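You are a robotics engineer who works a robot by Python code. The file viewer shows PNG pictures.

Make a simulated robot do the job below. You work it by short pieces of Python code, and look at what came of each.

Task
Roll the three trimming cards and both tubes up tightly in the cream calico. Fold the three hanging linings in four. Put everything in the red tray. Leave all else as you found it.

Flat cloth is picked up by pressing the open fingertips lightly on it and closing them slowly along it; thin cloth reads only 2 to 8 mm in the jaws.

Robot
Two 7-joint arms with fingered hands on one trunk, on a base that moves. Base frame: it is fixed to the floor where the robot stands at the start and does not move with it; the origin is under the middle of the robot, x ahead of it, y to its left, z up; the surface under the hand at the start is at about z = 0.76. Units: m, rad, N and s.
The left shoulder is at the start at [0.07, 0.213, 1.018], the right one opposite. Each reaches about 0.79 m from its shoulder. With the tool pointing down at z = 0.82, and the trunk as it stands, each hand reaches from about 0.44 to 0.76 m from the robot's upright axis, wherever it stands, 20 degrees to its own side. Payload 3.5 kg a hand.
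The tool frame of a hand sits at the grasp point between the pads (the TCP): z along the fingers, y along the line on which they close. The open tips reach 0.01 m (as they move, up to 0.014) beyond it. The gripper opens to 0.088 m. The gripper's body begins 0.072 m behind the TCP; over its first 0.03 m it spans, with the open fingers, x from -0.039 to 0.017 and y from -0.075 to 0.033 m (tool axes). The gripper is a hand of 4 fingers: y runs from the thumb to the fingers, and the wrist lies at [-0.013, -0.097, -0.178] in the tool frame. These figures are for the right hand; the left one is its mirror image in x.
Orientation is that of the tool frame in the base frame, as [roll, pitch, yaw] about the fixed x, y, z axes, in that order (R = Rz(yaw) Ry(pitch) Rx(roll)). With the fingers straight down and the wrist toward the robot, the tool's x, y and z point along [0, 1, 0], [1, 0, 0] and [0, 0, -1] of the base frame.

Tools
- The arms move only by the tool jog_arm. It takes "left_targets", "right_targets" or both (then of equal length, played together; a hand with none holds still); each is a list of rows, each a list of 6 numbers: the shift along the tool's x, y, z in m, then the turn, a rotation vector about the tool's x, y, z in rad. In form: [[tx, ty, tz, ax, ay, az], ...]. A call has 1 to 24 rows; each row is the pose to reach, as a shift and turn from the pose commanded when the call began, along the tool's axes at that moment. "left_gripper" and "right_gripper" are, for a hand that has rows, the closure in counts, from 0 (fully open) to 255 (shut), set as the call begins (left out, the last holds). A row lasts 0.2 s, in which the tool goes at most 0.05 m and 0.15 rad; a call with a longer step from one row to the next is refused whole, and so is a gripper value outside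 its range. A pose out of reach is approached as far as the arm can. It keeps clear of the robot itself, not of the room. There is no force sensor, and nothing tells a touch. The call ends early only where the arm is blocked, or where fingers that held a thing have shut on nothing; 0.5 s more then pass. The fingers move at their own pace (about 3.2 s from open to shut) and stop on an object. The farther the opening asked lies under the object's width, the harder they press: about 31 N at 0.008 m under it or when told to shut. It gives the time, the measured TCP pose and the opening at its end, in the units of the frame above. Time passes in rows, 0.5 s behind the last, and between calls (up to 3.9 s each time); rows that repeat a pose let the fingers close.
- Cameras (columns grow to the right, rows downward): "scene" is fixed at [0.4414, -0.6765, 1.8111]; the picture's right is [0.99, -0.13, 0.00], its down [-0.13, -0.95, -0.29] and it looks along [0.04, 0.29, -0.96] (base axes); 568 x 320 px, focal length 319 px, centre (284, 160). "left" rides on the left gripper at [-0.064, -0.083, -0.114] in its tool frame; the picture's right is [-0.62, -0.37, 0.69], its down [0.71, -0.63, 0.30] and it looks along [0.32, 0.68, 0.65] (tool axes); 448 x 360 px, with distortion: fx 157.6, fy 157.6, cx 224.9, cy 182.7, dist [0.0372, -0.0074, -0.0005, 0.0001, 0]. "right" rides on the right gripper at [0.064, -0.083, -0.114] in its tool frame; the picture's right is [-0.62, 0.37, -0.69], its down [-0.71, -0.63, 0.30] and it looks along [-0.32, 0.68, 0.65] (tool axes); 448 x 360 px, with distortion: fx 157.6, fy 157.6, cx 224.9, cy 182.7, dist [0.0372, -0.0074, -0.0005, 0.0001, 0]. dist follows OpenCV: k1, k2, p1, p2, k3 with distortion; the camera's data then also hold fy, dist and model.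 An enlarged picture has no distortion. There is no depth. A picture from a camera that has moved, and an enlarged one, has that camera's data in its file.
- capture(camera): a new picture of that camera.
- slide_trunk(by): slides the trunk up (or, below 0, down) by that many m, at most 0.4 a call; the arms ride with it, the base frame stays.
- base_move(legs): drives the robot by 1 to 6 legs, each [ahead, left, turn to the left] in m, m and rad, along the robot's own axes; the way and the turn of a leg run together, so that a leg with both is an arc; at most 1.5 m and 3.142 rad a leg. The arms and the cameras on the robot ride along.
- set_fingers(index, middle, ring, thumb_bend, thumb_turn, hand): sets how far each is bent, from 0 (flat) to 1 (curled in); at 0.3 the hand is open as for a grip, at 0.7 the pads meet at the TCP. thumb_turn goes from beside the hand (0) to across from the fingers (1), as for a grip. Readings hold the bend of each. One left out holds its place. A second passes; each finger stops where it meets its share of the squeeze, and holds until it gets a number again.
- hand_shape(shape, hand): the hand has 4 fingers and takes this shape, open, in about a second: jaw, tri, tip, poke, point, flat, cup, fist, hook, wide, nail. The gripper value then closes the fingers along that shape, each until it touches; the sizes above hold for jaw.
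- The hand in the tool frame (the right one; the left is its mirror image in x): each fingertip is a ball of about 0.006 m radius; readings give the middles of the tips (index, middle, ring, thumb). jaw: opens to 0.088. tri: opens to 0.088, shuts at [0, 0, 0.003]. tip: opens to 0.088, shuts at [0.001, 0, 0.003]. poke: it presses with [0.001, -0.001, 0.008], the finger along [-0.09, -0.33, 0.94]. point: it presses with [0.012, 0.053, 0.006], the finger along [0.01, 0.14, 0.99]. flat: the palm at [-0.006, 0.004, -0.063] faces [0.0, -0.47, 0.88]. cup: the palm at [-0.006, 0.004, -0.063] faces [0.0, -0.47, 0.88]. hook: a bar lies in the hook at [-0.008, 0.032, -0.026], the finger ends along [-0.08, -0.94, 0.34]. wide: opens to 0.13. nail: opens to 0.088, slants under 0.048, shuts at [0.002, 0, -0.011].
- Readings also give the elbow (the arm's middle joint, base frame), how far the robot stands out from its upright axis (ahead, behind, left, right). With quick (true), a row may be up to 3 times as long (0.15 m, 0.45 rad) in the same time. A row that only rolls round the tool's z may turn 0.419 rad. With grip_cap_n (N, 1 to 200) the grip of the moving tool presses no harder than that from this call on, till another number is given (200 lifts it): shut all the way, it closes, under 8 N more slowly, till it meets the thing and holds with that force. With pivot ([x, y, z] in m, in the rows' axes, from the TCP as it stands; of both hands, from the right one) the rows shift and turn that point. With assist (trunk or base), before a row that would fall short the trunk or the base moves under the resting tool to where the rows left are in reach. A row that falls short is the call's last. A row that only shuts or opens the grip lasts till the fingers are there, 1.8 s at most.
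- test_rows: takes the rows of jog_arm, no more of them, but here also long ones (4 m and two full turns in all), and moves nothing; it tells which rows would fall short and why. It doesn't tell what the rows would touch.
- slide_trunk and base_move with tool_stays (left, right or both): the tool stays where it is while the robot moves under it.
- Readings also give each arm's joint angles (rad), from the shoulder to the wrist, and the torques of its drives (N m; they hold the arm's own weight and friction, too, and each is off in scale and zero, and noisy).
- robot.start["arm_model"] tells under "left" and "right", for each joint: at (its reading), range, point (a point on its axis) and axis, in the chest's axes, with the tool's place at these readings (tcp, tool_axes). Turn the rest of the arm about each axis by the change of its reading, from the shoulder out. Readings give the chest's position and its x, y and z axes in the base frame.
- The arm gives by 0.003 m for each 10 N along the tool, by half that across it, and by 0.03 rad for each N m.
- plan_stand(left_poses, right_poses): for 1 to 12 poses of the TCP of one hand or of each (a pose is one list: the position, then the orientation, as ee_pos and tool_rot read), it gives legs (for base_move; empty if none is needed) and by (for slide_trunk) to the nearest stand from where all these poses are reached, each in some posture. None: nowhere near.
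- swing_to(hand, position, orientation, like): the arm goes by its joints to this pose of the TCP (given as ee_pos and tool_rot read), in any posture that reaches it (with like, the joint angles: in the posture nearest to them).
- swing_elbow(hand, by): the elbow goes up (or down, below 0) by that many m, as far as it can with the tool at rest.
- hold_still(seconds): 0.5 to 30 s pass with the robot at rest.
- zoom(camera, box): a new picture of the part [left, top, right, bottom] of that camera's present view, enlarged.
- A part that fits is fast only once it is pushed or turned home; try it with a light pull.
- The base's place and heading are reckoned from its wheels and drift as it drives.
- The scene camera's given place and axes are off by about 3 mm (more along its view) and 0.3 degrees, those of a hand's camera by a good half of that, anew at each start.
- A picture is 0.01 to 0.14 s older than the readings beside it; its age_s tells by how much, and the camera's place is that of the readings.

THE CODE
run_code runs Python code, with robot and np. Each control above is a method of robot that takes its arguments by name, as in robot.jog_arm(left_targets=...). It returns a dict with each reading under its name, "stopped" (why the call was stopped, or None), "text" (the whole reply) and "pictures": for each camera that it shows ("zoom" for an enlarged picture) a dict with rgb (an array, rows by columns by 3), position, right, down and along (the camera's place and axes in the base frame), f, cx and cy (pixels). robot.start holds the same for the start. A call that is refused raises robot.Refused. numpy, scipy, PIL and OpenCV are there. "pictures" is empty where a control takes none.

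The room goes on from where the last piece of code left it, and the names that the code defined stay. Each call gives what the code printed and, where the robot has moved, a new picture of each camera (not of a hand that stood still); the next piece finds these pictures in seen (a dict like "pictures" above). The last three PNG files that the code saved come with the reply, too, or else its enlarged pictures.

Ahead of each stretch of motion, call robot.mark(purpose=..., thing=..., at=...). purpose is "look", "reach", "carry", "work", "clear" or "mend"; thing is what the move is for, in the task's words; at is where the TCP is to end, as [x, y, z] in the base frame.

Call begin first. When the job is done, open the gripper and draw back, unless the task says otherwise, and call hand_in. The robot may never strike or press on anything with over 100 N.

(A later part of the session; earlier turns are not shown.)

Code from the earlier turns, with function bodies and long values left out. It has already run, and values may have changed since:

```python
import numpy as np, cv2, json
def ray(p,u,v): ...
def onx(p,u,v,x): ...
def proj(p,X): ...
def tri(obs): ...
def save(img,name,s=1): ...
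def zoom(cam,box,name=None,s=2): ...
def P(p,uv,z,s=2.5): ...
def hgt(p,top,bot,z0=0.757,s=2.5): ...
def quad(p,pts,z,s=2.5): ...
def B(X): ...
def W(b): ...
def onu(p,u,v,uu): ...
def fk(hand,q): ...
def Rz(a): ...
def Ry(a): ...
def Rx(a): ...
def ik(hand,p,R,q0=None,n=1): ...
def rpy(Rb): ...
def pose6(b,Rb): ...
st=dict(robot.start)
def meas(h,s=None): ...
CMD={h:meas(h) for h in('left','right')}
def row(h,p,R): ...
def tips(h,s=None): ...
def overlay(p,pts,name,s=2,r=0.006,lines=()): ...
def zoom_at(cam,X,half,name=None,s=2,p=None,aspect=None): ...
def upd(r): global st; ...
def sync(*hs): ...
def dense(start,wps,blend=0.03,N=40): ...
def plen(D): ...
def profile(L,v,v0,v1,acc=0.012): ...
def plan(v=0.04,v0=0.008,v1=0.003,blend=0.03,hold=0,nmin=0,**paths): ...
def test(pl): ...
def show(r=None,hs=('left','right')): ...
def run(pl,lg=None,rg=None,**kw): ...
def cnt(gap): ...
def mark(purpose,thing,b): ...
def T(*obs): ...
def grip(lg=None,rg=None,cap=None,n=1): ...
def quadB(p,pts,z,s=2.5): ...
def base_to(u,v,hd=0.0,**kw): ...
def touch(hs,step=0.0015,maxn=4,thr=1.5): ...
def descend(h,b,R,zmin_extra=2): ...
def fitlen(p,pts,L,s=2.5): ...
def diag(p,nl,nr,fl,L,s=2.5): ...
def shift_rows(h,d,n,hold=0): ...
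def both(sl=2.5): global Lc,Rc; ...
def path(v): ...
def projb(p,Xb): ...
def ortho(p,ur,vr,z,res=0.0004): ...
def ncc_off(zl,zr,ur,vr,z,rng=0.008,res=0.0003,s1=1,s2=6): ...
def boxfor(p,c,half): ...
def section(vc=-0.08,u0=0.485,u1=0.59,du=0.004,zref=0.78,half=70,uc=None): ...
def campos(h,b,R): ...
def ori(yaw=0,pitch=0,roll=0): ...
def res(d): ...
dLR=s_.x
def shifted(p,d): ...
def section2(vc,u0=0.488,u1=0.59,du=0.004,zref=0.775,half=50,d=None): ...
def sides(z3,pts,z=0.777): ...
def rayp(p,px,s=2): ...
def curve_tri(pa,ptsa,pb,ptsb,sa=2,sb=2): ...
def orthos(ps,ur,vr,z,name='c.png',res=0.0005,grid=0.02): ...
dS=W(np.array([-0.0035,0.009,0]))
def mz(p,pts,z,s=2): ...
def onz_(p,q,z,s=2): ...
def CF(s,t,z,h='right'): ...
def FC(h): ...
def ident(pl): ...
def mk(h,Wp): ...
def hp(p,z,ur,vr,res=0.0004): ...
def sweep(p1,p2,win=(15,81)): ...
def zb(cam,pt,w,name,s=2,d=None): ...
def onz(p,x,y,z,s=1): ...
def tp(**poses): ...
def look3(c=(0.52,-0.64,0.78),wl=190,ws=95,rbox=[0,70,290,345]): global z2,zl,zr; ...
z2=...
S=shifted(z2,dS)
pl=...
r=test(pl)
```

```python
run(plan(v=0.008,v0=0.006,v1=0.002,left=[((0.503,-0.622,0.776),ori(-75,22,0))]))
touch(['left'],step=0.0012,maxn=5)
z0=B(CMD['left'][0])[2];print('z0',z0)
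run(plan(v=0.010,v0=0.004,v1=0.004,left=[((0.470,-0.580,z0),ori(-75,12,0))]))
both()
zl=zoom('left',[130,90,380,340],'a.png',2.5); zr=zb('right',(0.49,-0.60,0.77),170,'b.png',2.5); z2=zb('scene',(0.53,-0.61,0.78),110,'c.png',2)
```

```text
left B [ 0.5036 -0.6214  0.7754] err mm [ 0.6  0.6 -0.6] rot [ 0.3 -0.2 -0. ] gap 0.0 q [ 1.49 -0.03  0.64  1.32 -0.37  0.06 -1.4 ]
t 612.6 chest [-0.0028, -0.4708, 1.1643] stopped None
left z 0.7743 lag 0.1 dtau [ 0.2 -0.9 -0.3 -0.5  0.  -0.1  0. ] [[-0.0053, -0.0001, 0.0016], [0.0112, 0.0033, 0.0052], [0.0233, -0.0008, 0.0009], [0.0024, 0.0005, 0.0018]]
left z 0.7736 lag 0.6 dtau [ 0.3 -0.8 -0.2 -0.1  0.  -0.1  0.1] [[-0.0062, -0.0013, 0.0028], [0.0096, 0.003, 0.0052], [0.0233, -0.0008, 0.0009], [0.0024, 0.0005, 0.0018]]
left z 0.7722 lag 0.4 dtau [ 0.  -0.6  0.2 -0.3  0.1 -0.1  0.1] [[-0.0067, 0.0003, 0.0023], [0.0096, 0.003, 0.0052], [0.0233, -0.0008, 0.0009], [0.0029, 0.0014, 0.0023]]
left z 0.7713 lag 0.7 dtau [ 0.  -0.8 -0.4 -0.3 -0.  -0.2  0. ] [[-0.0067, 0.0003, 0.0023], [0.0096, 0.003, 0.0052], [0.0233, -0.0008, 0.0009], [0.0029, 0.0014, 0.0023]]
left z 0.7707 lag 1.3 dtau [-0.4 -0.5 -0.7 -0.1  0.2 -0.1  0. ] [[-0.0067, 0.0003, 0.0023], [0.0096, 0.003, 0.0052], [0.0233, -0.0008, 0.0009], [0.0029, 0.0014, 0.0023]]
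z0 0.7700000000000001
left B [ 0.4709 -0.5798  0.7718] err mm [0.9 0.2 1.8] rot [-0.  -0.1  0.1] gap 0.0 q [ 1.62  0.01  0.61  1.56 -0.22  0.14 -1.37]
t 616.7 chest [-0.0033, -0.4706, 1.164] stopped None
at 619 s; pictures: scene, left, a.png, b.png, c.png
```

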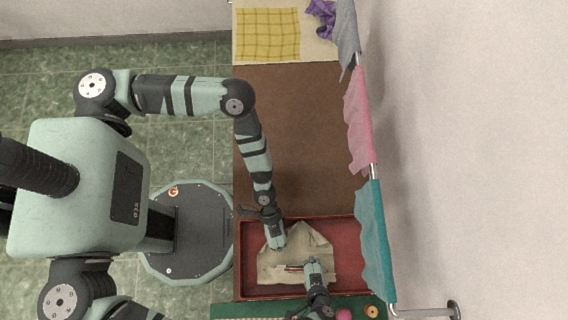

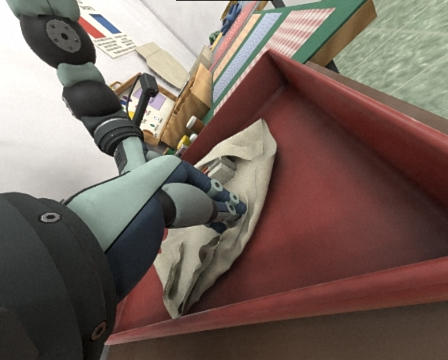

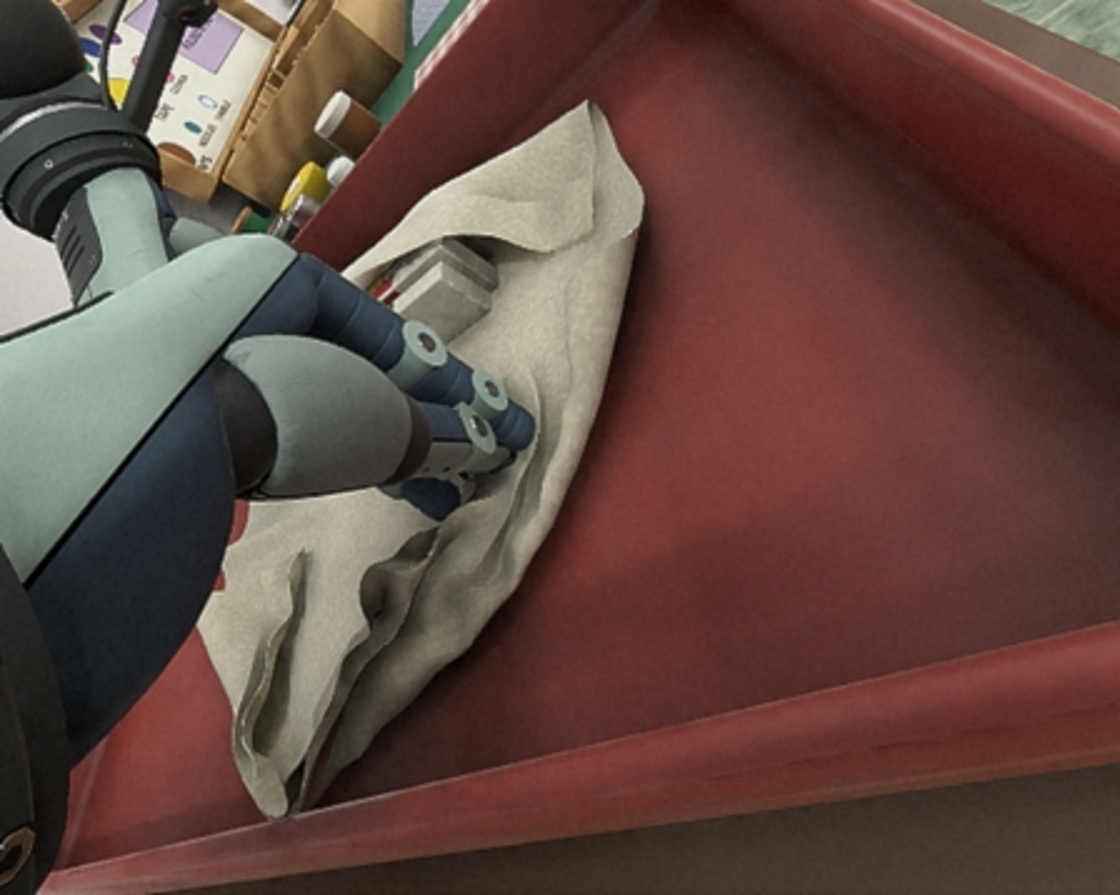

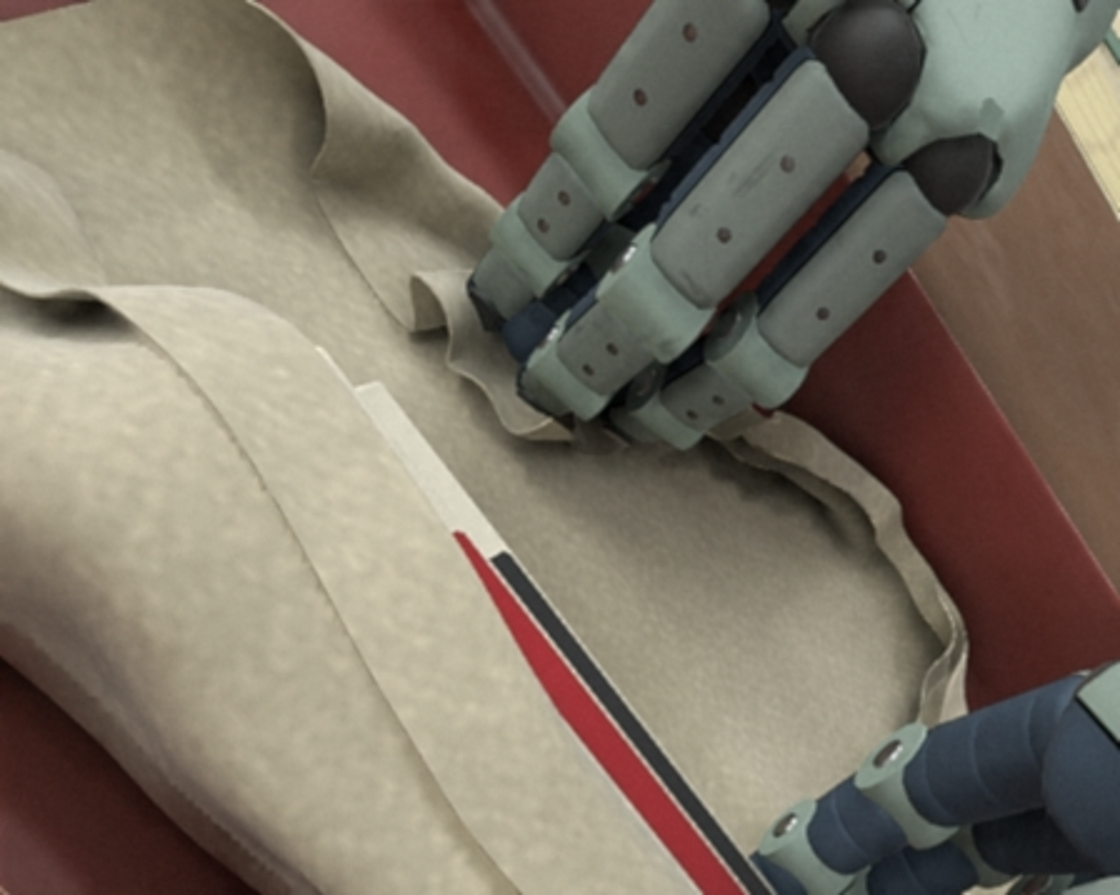

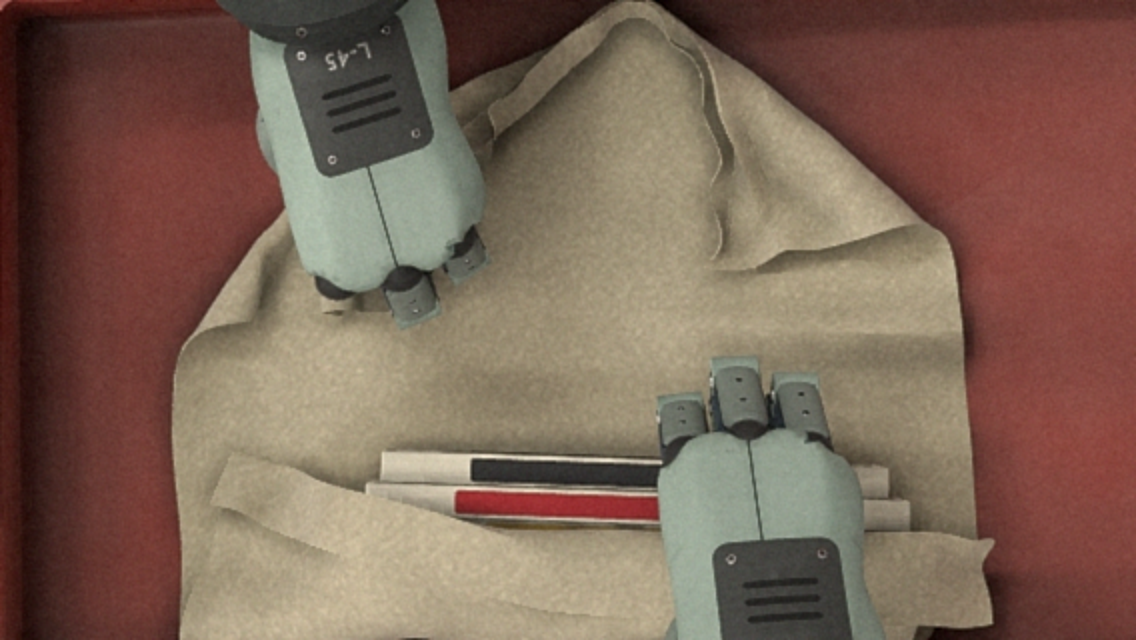

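```python
pl=plan(v=0.010,v0=0.004,v1=0.003,left=[((0.424,-0.533,0.7705),ori(-78,-2,0))])
r=test(pl)
if 'every row' in r['text']:
    run(pl)
    run(plan(v=0.02,v0=0.006,v1=0.005,blend=0.01,left=[((0.424,-0.535,0.815),ori(-78,0,0)),((0.46,-0.52,0.85),ori(-75,15,0))]))
    both()
    zl=zoom('left',[130,110,400,360],'a.png',2.5); zr=zb('right',(0.49,-0.58,0.77),170,'b.png',2.5); z2=zb('scene',(0.53,-0.60,0.78),110,'c.png',2)
```

```text
8 rows: every row is in reach
left B [ 0.4264 -0.5333  0.7731] err mm [ 2.4 -0.3  2.6] rot [-0.1 -0.2  0. ] gap 0.0 q [ 1.78 -0.03  0.58  1.76 -0.02  0.16 -1.27]
t 623.2 chest [-0.0033, -0.4708, 1.1641] stopped None
left B [ 0.4604 -0.5195  0.8494] err mm [ 0.4  0.5 -0.6] rot [ 0.2  0.2 -0.1] gap 0.0 q [ 1.85  0.25  0.59  1.89 -0.26  0.14 -1.44]
t 626.0 chest [-0.0028, -0.4704, 1.1636] stopped None
at 628 s; pictures: scene, left, a.png, b.png, c.png
```

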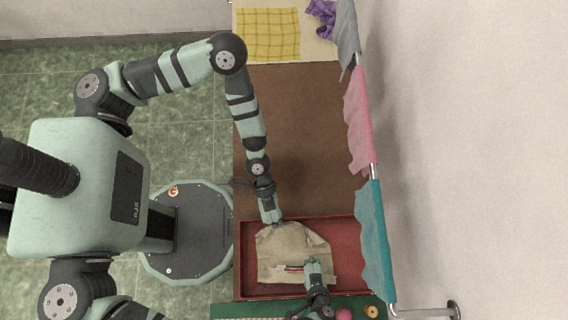

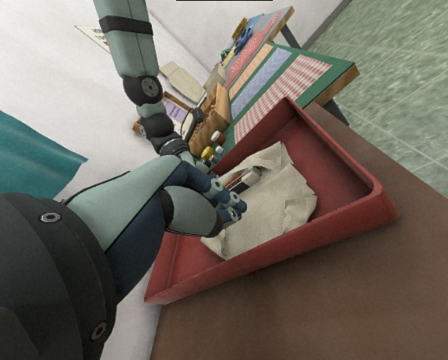

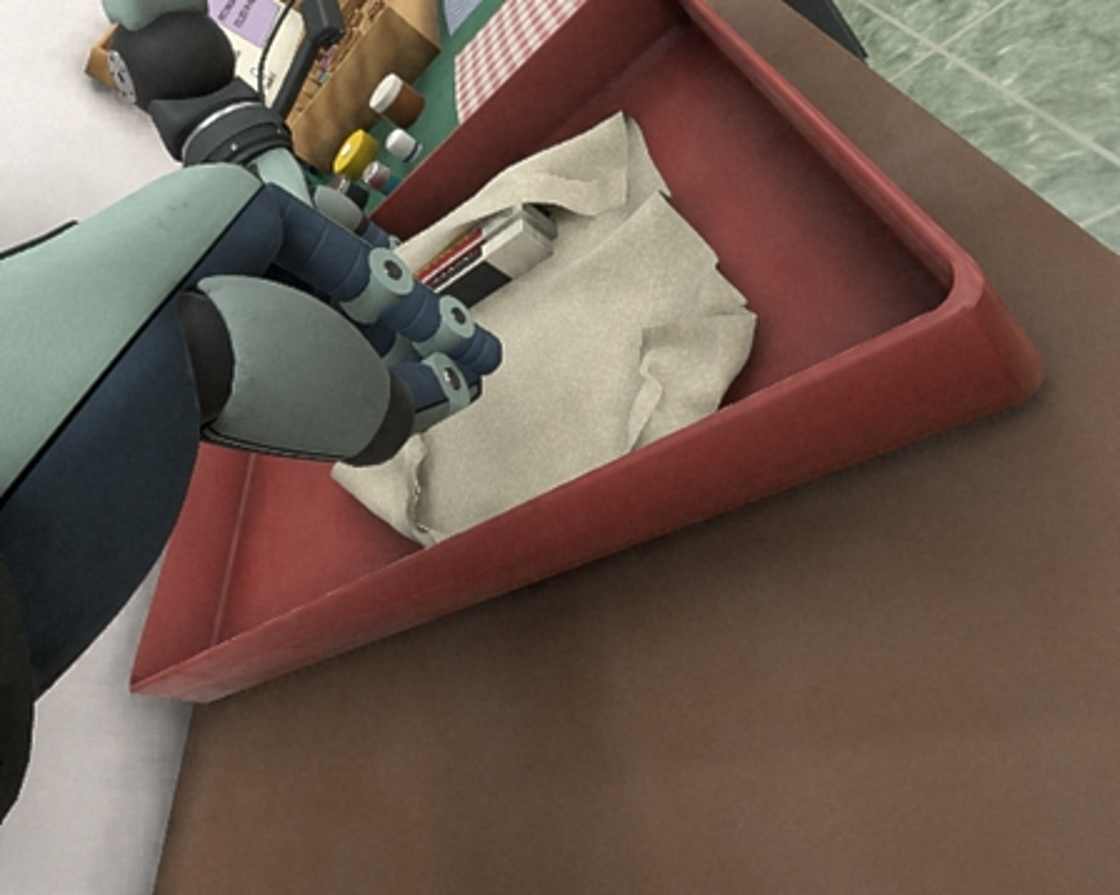

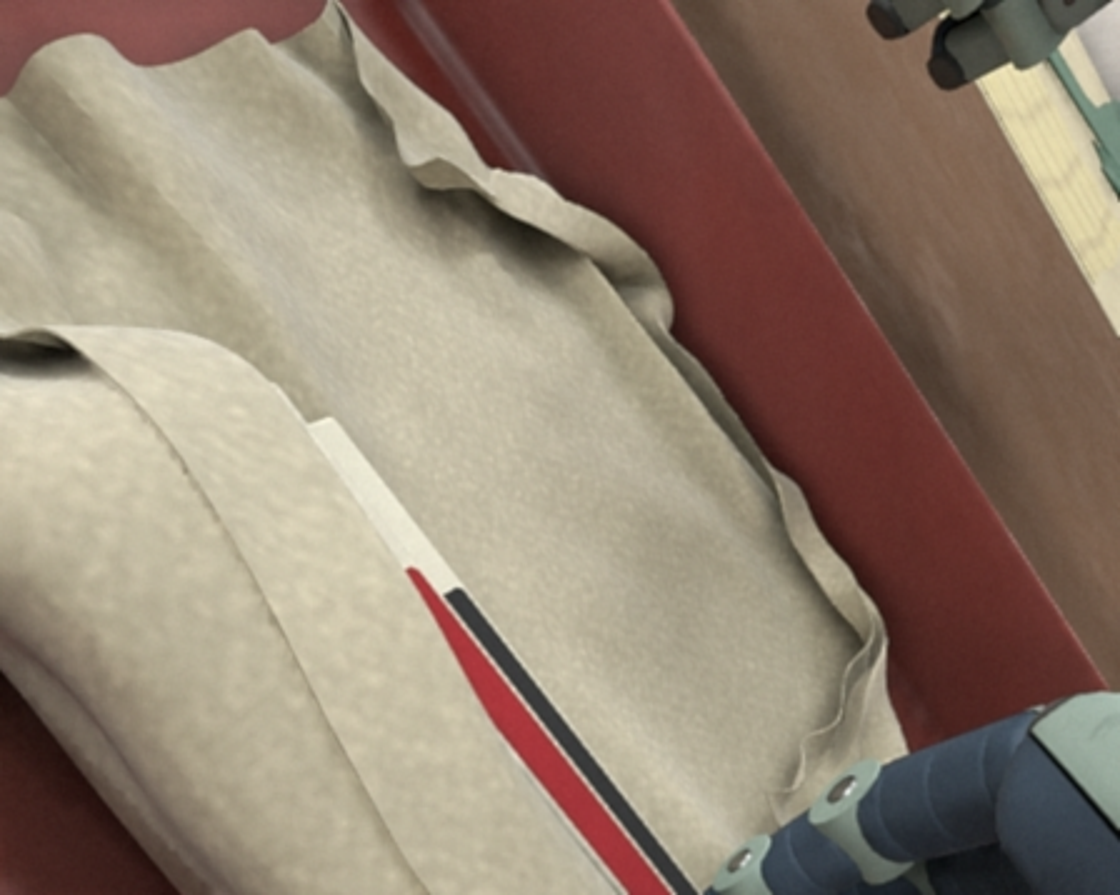

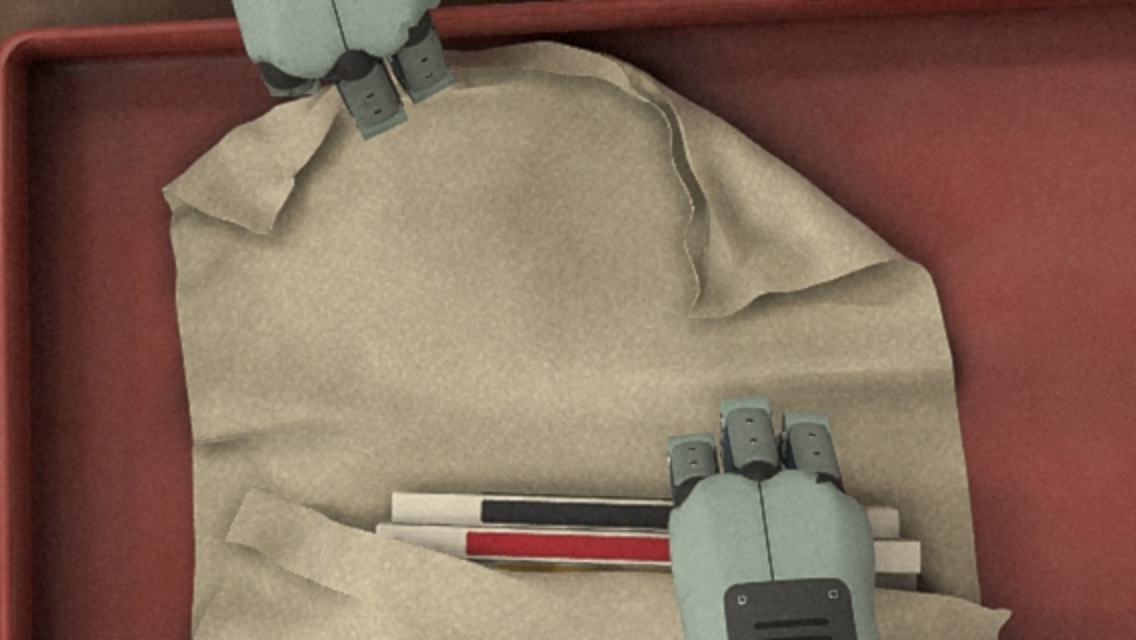

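```python
S=shifted(z2,dS)
print(onz(S,695,315,0.768,2),onz(S,720,280,0.768,2),onz(S,925,268,0.77,2),onz(S,600,55,0.77,2))
mark('mend','calico: spread the far corner',(0.63,-0.54,0.772))
pl=plan(v=0.03,v0=0.008,v1=0.002,blend=0.02,left=[((0.575,-0.565,0.83),ori(-62,22,0)),((0.581,-0.579,0.777),ori(-62,22,0))])
r=test(pl)
if 'every row' in r['text']:
    run(pl)
    touch(['left'],step=0.0012,maxn=5)
    print(B(tips('left'))+dLR)
    both()
    zl=zoom('left',[170,140,310,290],'a.png',2.5); zr=zb('right',(0.59,-0.58,0.77),90,'b.png',2.5)
```

```text
[ 0.566 -0.598  0.768] [ 0.574 -0.588  0.768] [ 0.637 -0.588  0.77 ] [ 0.541 -0.519  0.77 ]
9 rows: every row is in reach
left B [ 0.5815 -0.5793  0.7761] err mm [ 0.5 -0.3 -0.9] rot [-0.1 -0.1 -0.2] gap 0.0 q [ 1.46  0.03  0.66  1.18 -0.34  0.08 -1.29]
t 630.6 chest [-0.0027, -0.4706, 1.1636] stopped None
left z 0.7746 lag -0.3 dtau [ 0.1 -0.2 -0.2 -0.5 -0.1 -0.2  0. ] [[-0.0059, -0.0007, 0.0023], [0.0087, 0.0029, 0.0046], [0.0243, -0.0018, 0.0018], [0.002, 0.0011, 0.0012]]
left z 0.7738 lag 0.1 dtau [-0.2 -0.3 -0.2 -0.5 -0.1 -0.2  0. ] [[-0.0058, 0.0004, 0.0033], [0.0087, 0.0029, 0.0046], [0.0243, -0.0018, 0.0018], [0.002, 0.0011, 0.0012]]
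left z 0.7725 lag -0.0 dtau [ 0.3  0.7  0.  -0.3 -0.  -0.1  0. ] [[-0.0058, 0.0004, 0.0033], [0.0087, 0.0029, 0.0046], [0.0243, -0.0018, 0.0018], [0.002, 0.0011, 0.0012]]
left z 0.7717 lag 0.4 dtau [-0.3 -0.7  0.1 -0.6 -0.1 -0.2 -0. ] [[-0.0058, 0.0004, 0.0033], [0.0087, 0.0029, 0.0046], [0.0243, -0.0018, 0.0018], [0.002, 0.0011, 0.0012]]
left z 0.7705 lag 0.4 dtau [-0.4  0.7 -0.6  0.1  0.3 -0.2  0. ] [[-0.0058, 0.0004, 0.0033], [0.0087, 0.0029, 0.0046], [0.0243, -0.0018, 0.0018], [0.002, 0.0017, 0.0021]]
[[ 0.5785 -0.5893  0.7717]
 [ 0.5926 -0.585   0.7715]
 [ 0.6039 -0.573   0.7723]
 [ 0.5857 -0.5863  0.7733]]
at 636 s; pictures: scene, left, a.png, b.png
```

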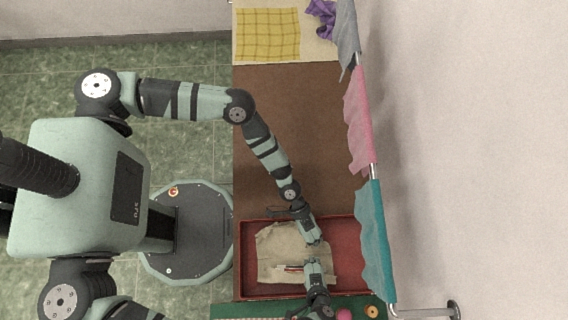

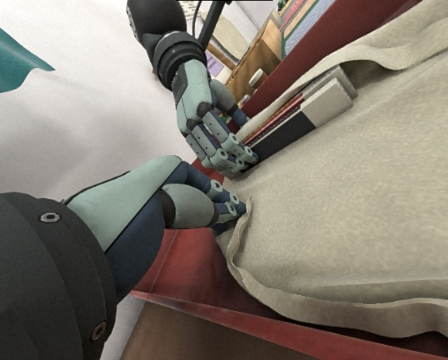

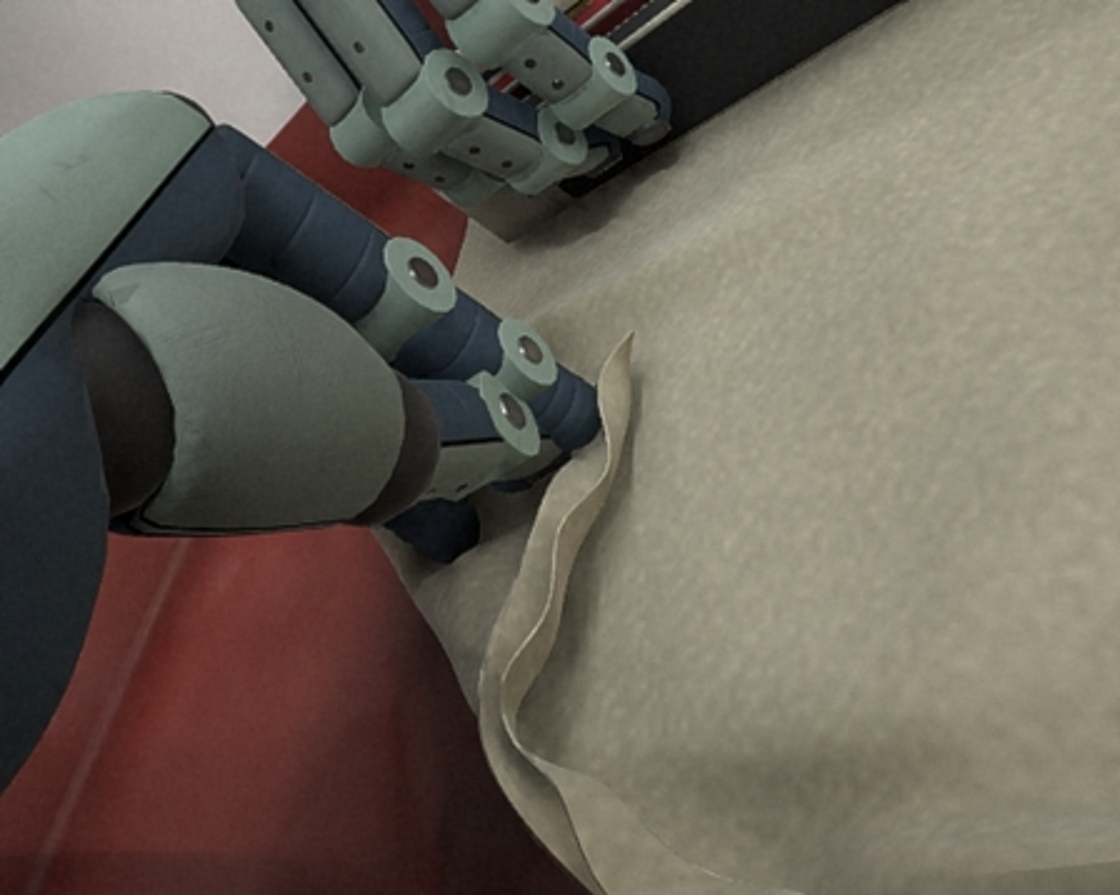

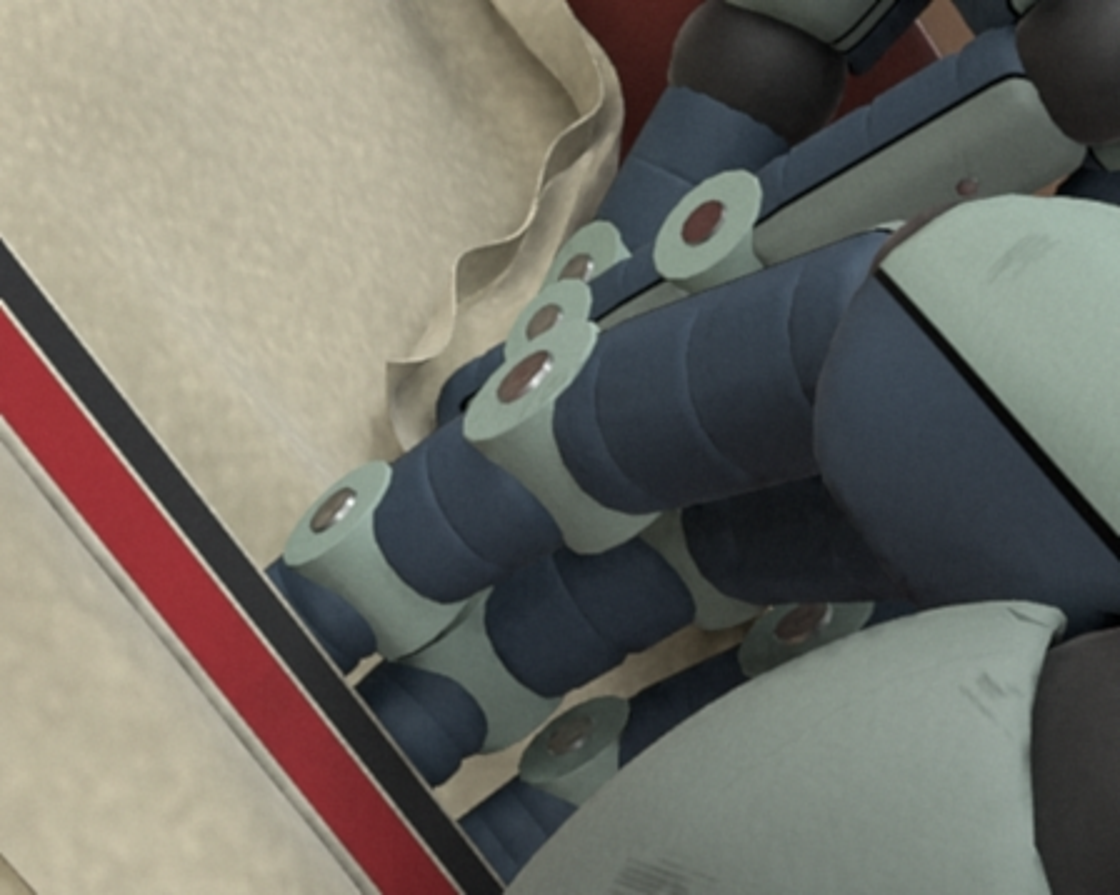

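```python
pl=plan(v=0.010,v0=0.004,v1=0.003,left=[((0.626,-0.535,0.7702),ori(-62,5,0))])
r=test(pl)
if 'every row' in r['text']:
    run(pl)
    print(st['left_fingertips'])
    pl=plan(v=0.03,v0=0.006,v1=0.005,blend=0.015,left=[((0.622,-0.538,0.815),ori(-62,5,0)),((0.50,-0.59,0.86),ori(-85,15,0))])
    r=test(pl)
    if 'every row' in r['text']: run(pl,lg=cnt(0.03))
    both()
    zl=zoom('left',[130,110,400,360],'a.png',2.5); zr=zoom('right',[20,40,300,320],'b.png',2.5); z2=zb('scene',(0.53,-0.62,0.78),110,'c.png',2)
```

```text
10 rows: every row is in reach
left B [ 0.6273 -0.5359  0.7721] err mm [ 1.3 -0.9  1.9] rot [-0.  -0.3 -0.2] gap 0.0 q [ 1.52 -0.08  0.6   0.89 -0.06 -0.27 -1.13]
t 640.0 chest [-0.0035, -0.4708, 1.1638] stopped None
[[-0.0058, 0.0004, 0.0033], [0.0087, 0.0029, 0.0046], [0.0243, -0.0018, 0.0018], [0.002, 0.0017, 0.0021]]
9 rows: every row is in reach
left B [ 0.5006 -0.5897  0.8595] err mm [ 0.6  0.3 -0.5] rot [0.1 0.2 0.1] gap 0.0286 q [ 1.79  0.05  0.67  1.51 -0.24 -0.16 -1.36]
t 642.2 chest [-0.003, -0.4707, 1.1652] stopped None
at 645 s; pictures: scene, left, a.png, b.png, c.png
```

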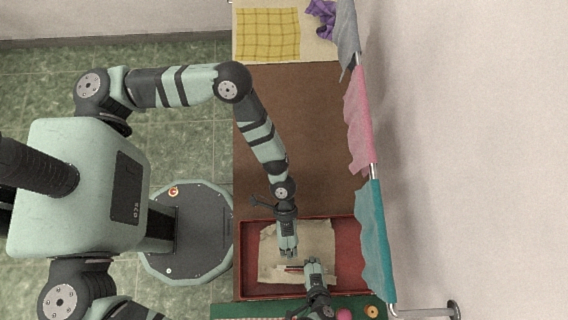

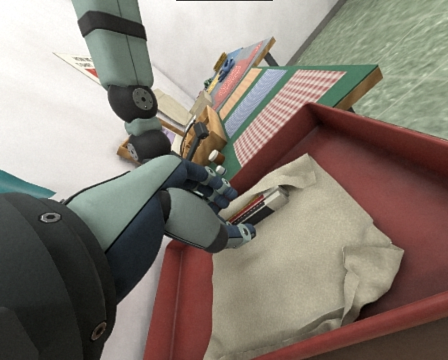

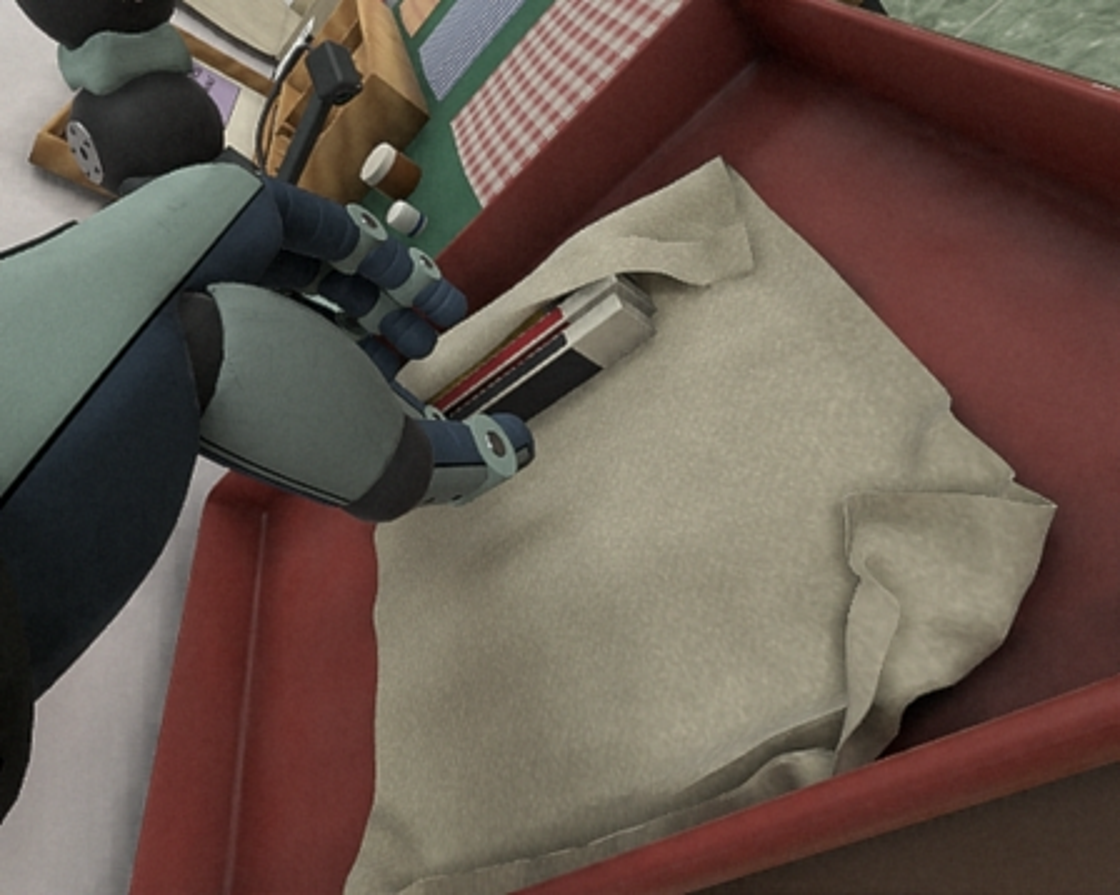

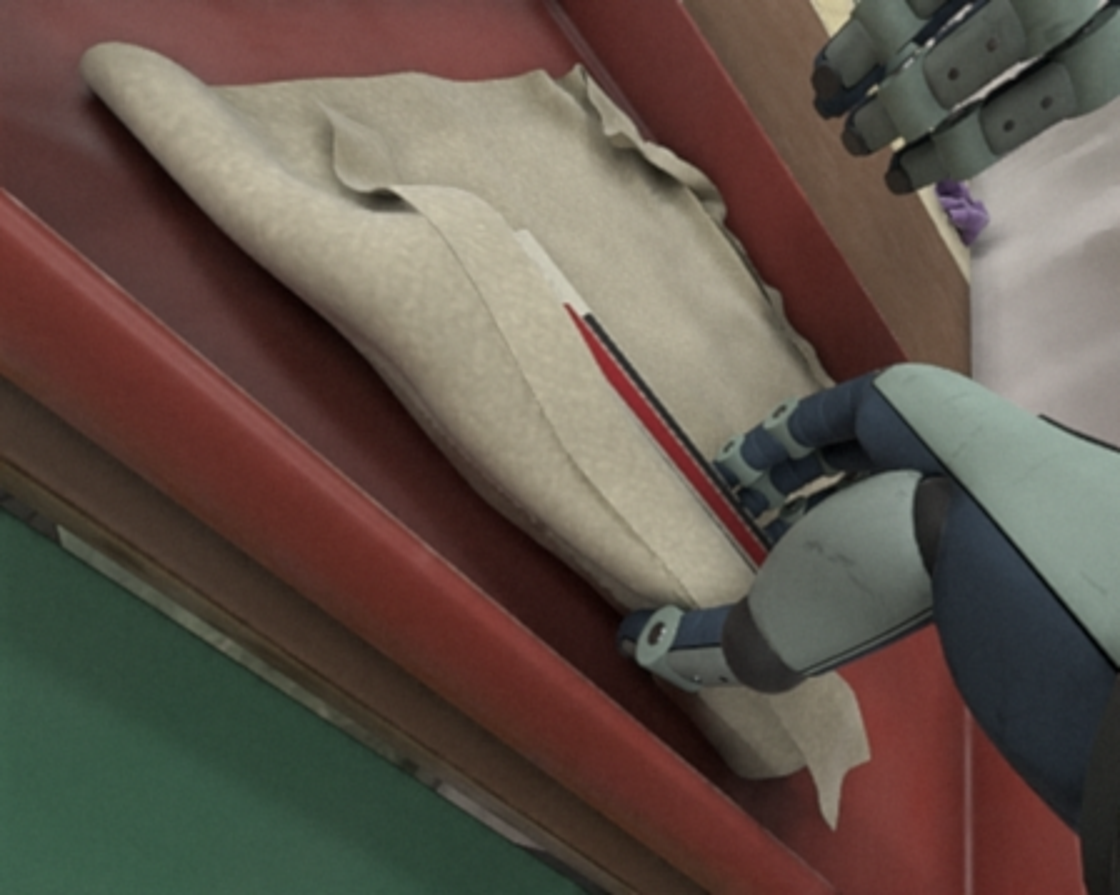

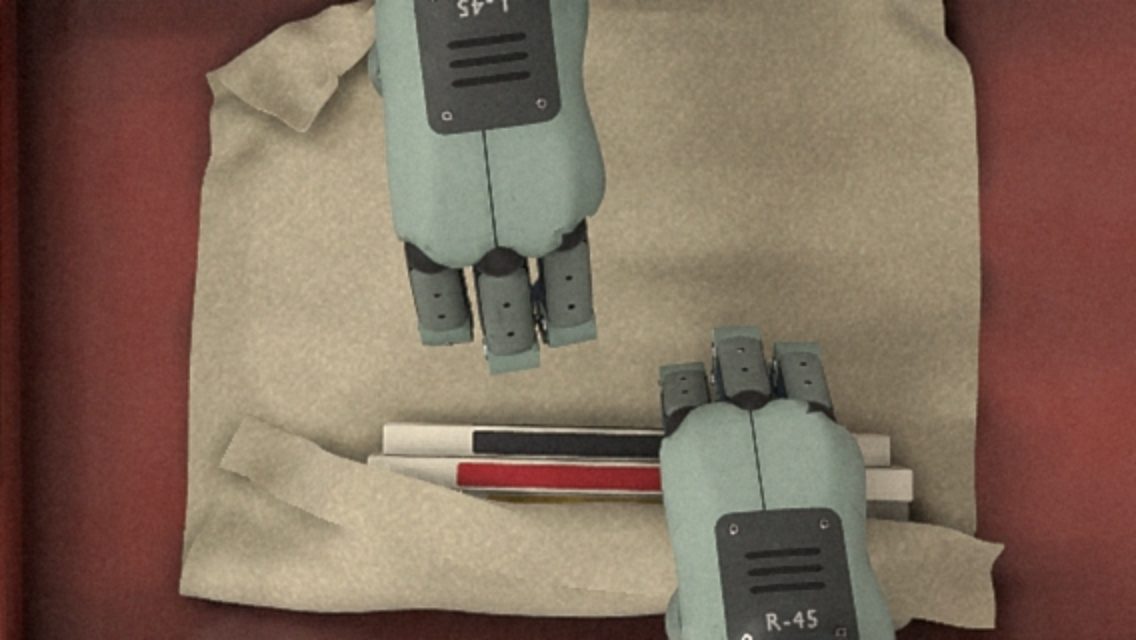

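```python
zl1=zb('left',(0.485,-0.665,0.79),90,'a.png',2.5)
zr1=zb('right',(0.505,-0.675,0.795),110,'b.png',2.5)
zs1=zb('scene',(0.50,-0.67,0.795),50,'c.png',2)
```

```text
at 648 s; pictures: a.png, b.png, c.png
```

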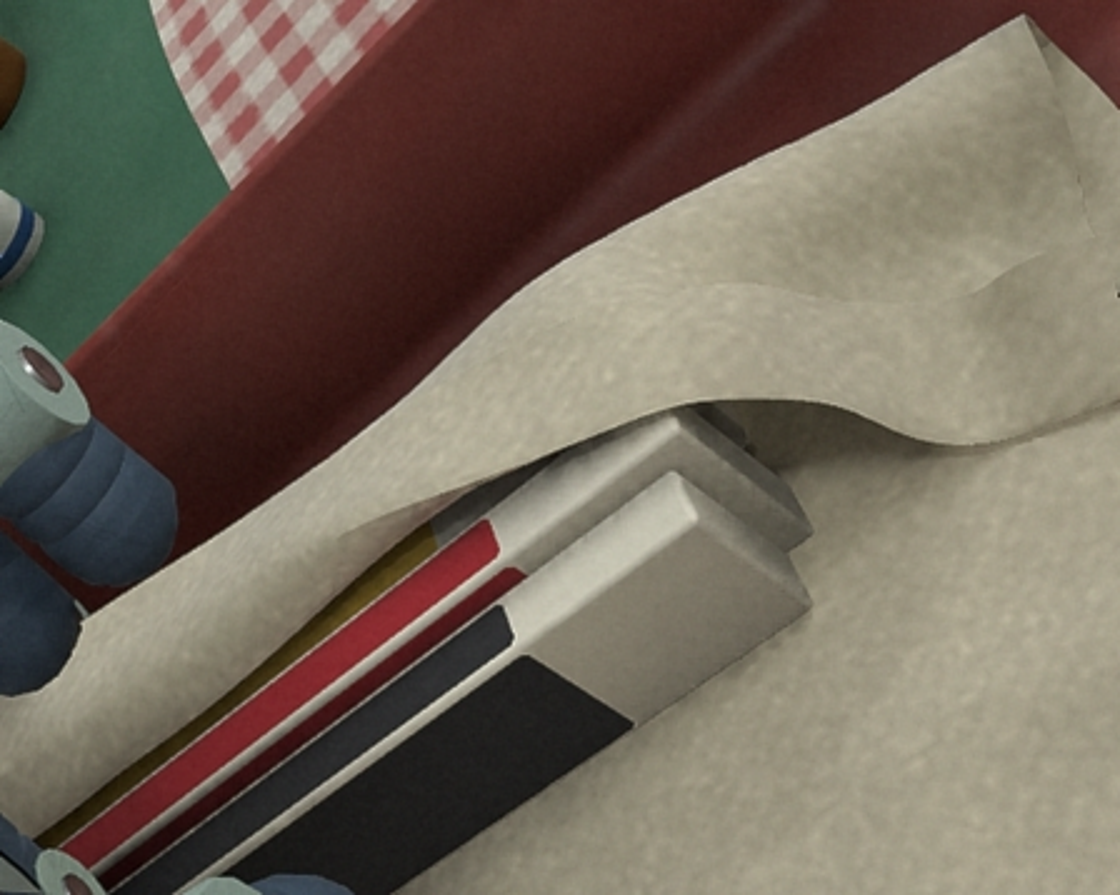

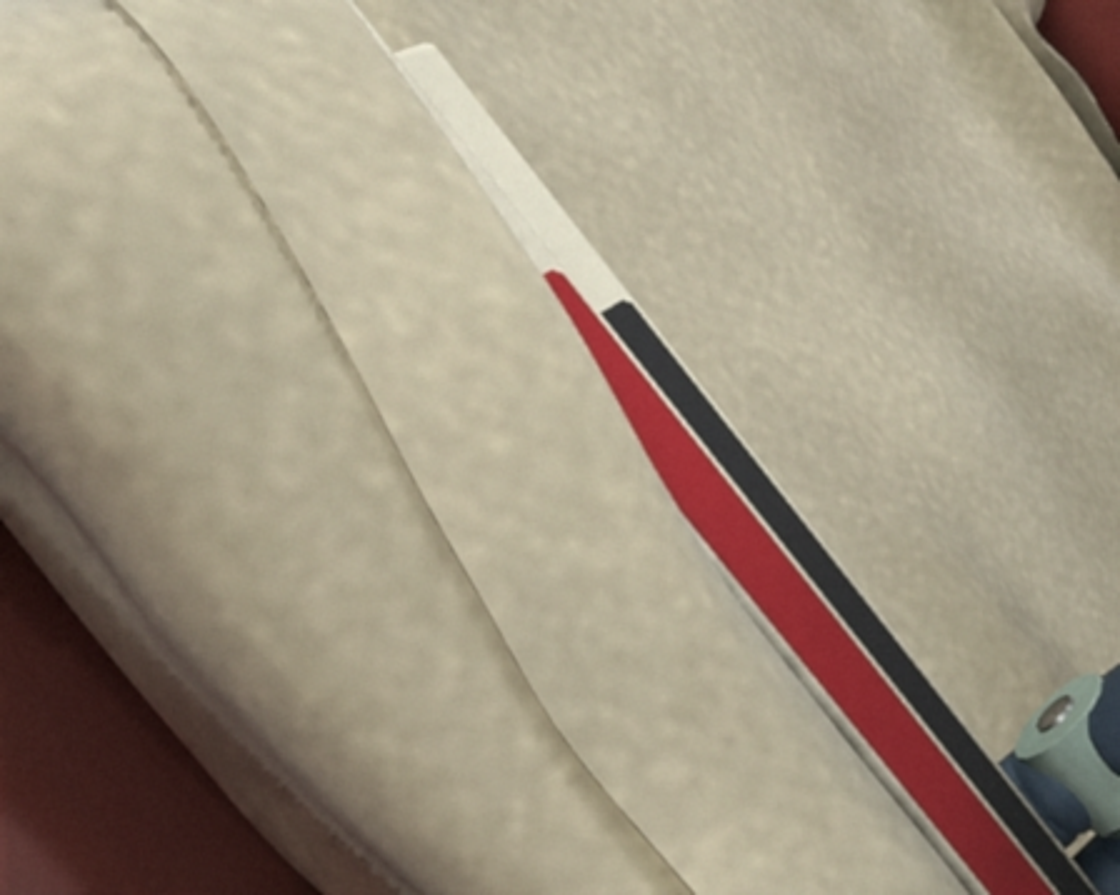

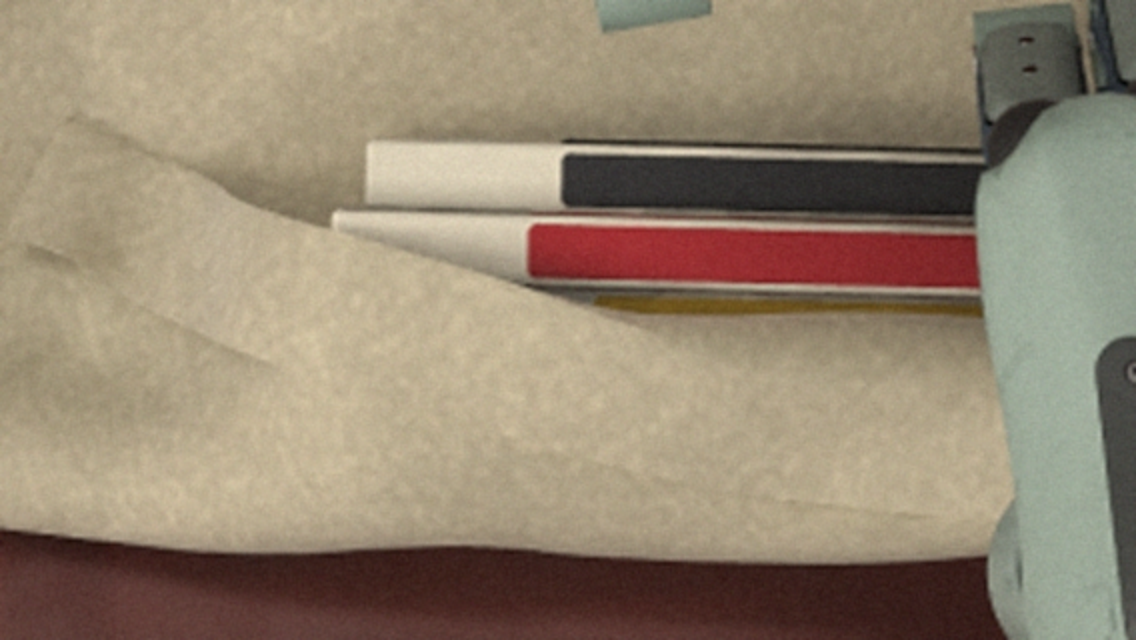

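```python
S=shifted(zs1,dS);L_=shifted(zl1,dLR)
for nm,l,r_,s in (('black band',(515,637),(630,300),(563,155)),('red band',(500,553),(560,270),(530,226)),('black corner',(697,517),(432,43),(368,142))):
    print(nm,'L-S',T((L_,*l,2.5),(S,*s,2)),'R-S',T((zr1,*r_,2.5),(S,*s,2)),'L-R',T((L_,*l,2.5),(zr1,*r_,2.5)))
print('black bottom',onz(L_,635,722,0.764,2.5))
curve_tri(S,[(560,455),(650,478),(790,500),(880,512)],zr1,[(240,175),(330,330),(420,490),(490,610),(555,720),(640,830),(695,890)],2,2.5)
curve_tri(S,[(450,265),(560,298),(660,318),(800,315),(900,316)],L_,[(700,402),(560,450),(450,492),(380,555),(250,670),(100,790),(40,835)],2,2.5)
# silhouette rays at u=0.50
def at_u(p,pts,u,s):
    best=None
    pts=np.array(pts,float);t=np.linspace(0,len(pts)-1,200)
    for q in np.stack([np.interp(t,np.arange(len(pts)),pts[:,k]) for k in (0,1)],1):
        o,d=rayp(p,q,s);o=B(o);d=B(d);k=(0.795-o[2])/d[2];X=o+k*d
        if best is None or abs(X[0]-u)<abs(best[0][0]-u): best=(X,d)
    X,d=best;return X.round(4),round(d[1]/d[2],3)
print('left far silhouette',at_u(L_,[(560,262),(480,325),(400,402),(300,478),(180,558),(85,618)],0.51,2.5))
print('right near silhouette',at_u(zr1,[(0,520),(100,650),(200,770),(320,890)],0.51,2.5))
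print('scene right side',onz(S,750,562,0.785,2))
```

```text
black band L-S (array([ 0.5003, -0.6482,  0.7906]), array([0.0021, 0.0021])) R-S (array([ 0.499 , -0.6491,  0.7874]), array([0.0006, 0.0006])) L-R (array([ 0.5013, -0.6495,  0.7884]), array([0.0017, 0.0017]))
red band L-S (array([ 0.4957, -0.6568,  0.794 ]), array([0.0023, 0.0023])) R-S (array([ 0.4941, -0.6578,  0.7914]), array([0.0005, 0.0005])) L-R (array([ 0.4965, -0.6579,  0.7923]), array([0.0019, 0.0019]))
black corner L-S (array([ 0.4745, -0.6455,  0.7895]), array([0.0022, 0.0022])) R-S (array([ 0.4732, -0.6461,  0.7868]), array([0.0008, 0.0008])) L-R (array([ 0.4757, -0.6467,  0.7878]), array([0.0014, 0.0014]))
black bottom [ 0.504 -0.649  0.764]
(560, 455) [ 0.496 -0.686  0.796] 0.1 [383. 424.]
(650, 478) [ 0.508 -0.69   0.796] 0.0 [475. 585.]
(790, 500) [ 0.526 -0.693  0.794] 0.1 [626. 812.]
(880, 512) [ 0.538 -0.695  0.795] 4.6 [695. 890.]
(450, 265) [ 0.483 -0.662  0.793] 0.1 [582. 442.]
(560, 298) [ 0.497 -0.667  0.796] 0.0 [467. 486.]
(660, 318) [ 0.51  -0.67   0.794] 0.0 [395. 542.]
(800, 315) [ 0.529 -0.671  0.793] 0.2 [295. 630.]
(900, 316) [ 0.542 -0.671  0.793] 0.0 [230. 686.]
left far silhouette (array([ 0.5102, -0.69  ,  0.795 ]), np.float64(1.26))
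right near silhouette (array([ 0.51 , -0.713,  0.795]), np.float64(-0.533))
scene right side [ 0.521 -0.701  0.785]
at 648 s; pictures: none, as the robot has not moved
```

```python
dL=np.array([0.002,-0.0058,0.003])
def tcp_for(h,tip_b,R_b,idx=(0,1)):
    """TCP (bench, told) that puts the mean of the given tips at tip_b (true)"""
    t=np.array(st[h+'_fingertips'])[list(idx)].mean(0)
    return np.array(tip_b)-(dL if h=='left' else 0)-R_b@t
mark('mend','calico: wipe the doubled inner end open',(0.50,-0.62,0.80))
R=ori(-90,5,0)
pl=plan(v=0.025,v0=0.008,v1=0.002,blend=0.01,left=[(tcp_for('left',(0.505,-0.684,0.83),R),R),(tcp_for('left',(0.505,-0.684,0.8045),R),R)])
r=test(pl)
if 'every row' in r['text']:
    run(pl)
    print(B(tips('left'))+dL)
    both()
    zl=zoom('left',[170,140,310,270],'a.png',2.5); zr=zb('right',(0.505,-0.675,0.795),130,'b.png',2.5)
```

```text
6 rows: every row is in reach
left B [ 0.5015 -0.6574  0.8023] err mm [ 0.7 -0.3 -1.1] rot [ 0.1 -0.  -0.1] gap 0.0286 q [ 1.63 -0.28  0.64  1.07 -0.09 -0.35 -1.28]
t 649.2 chest [-0.0029, -0.4714, 1.1653] stopped None
[[ 0.4988 -0.6845  0.8031]
 [ 0.5126 -0.6841  0.8037]
 [ 0.5261 -0.6838  0.8068]
 [ 0.5035 -0.6416  0.8009]]
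at 651 s; pictures: scene, left, a.png, b.png
```

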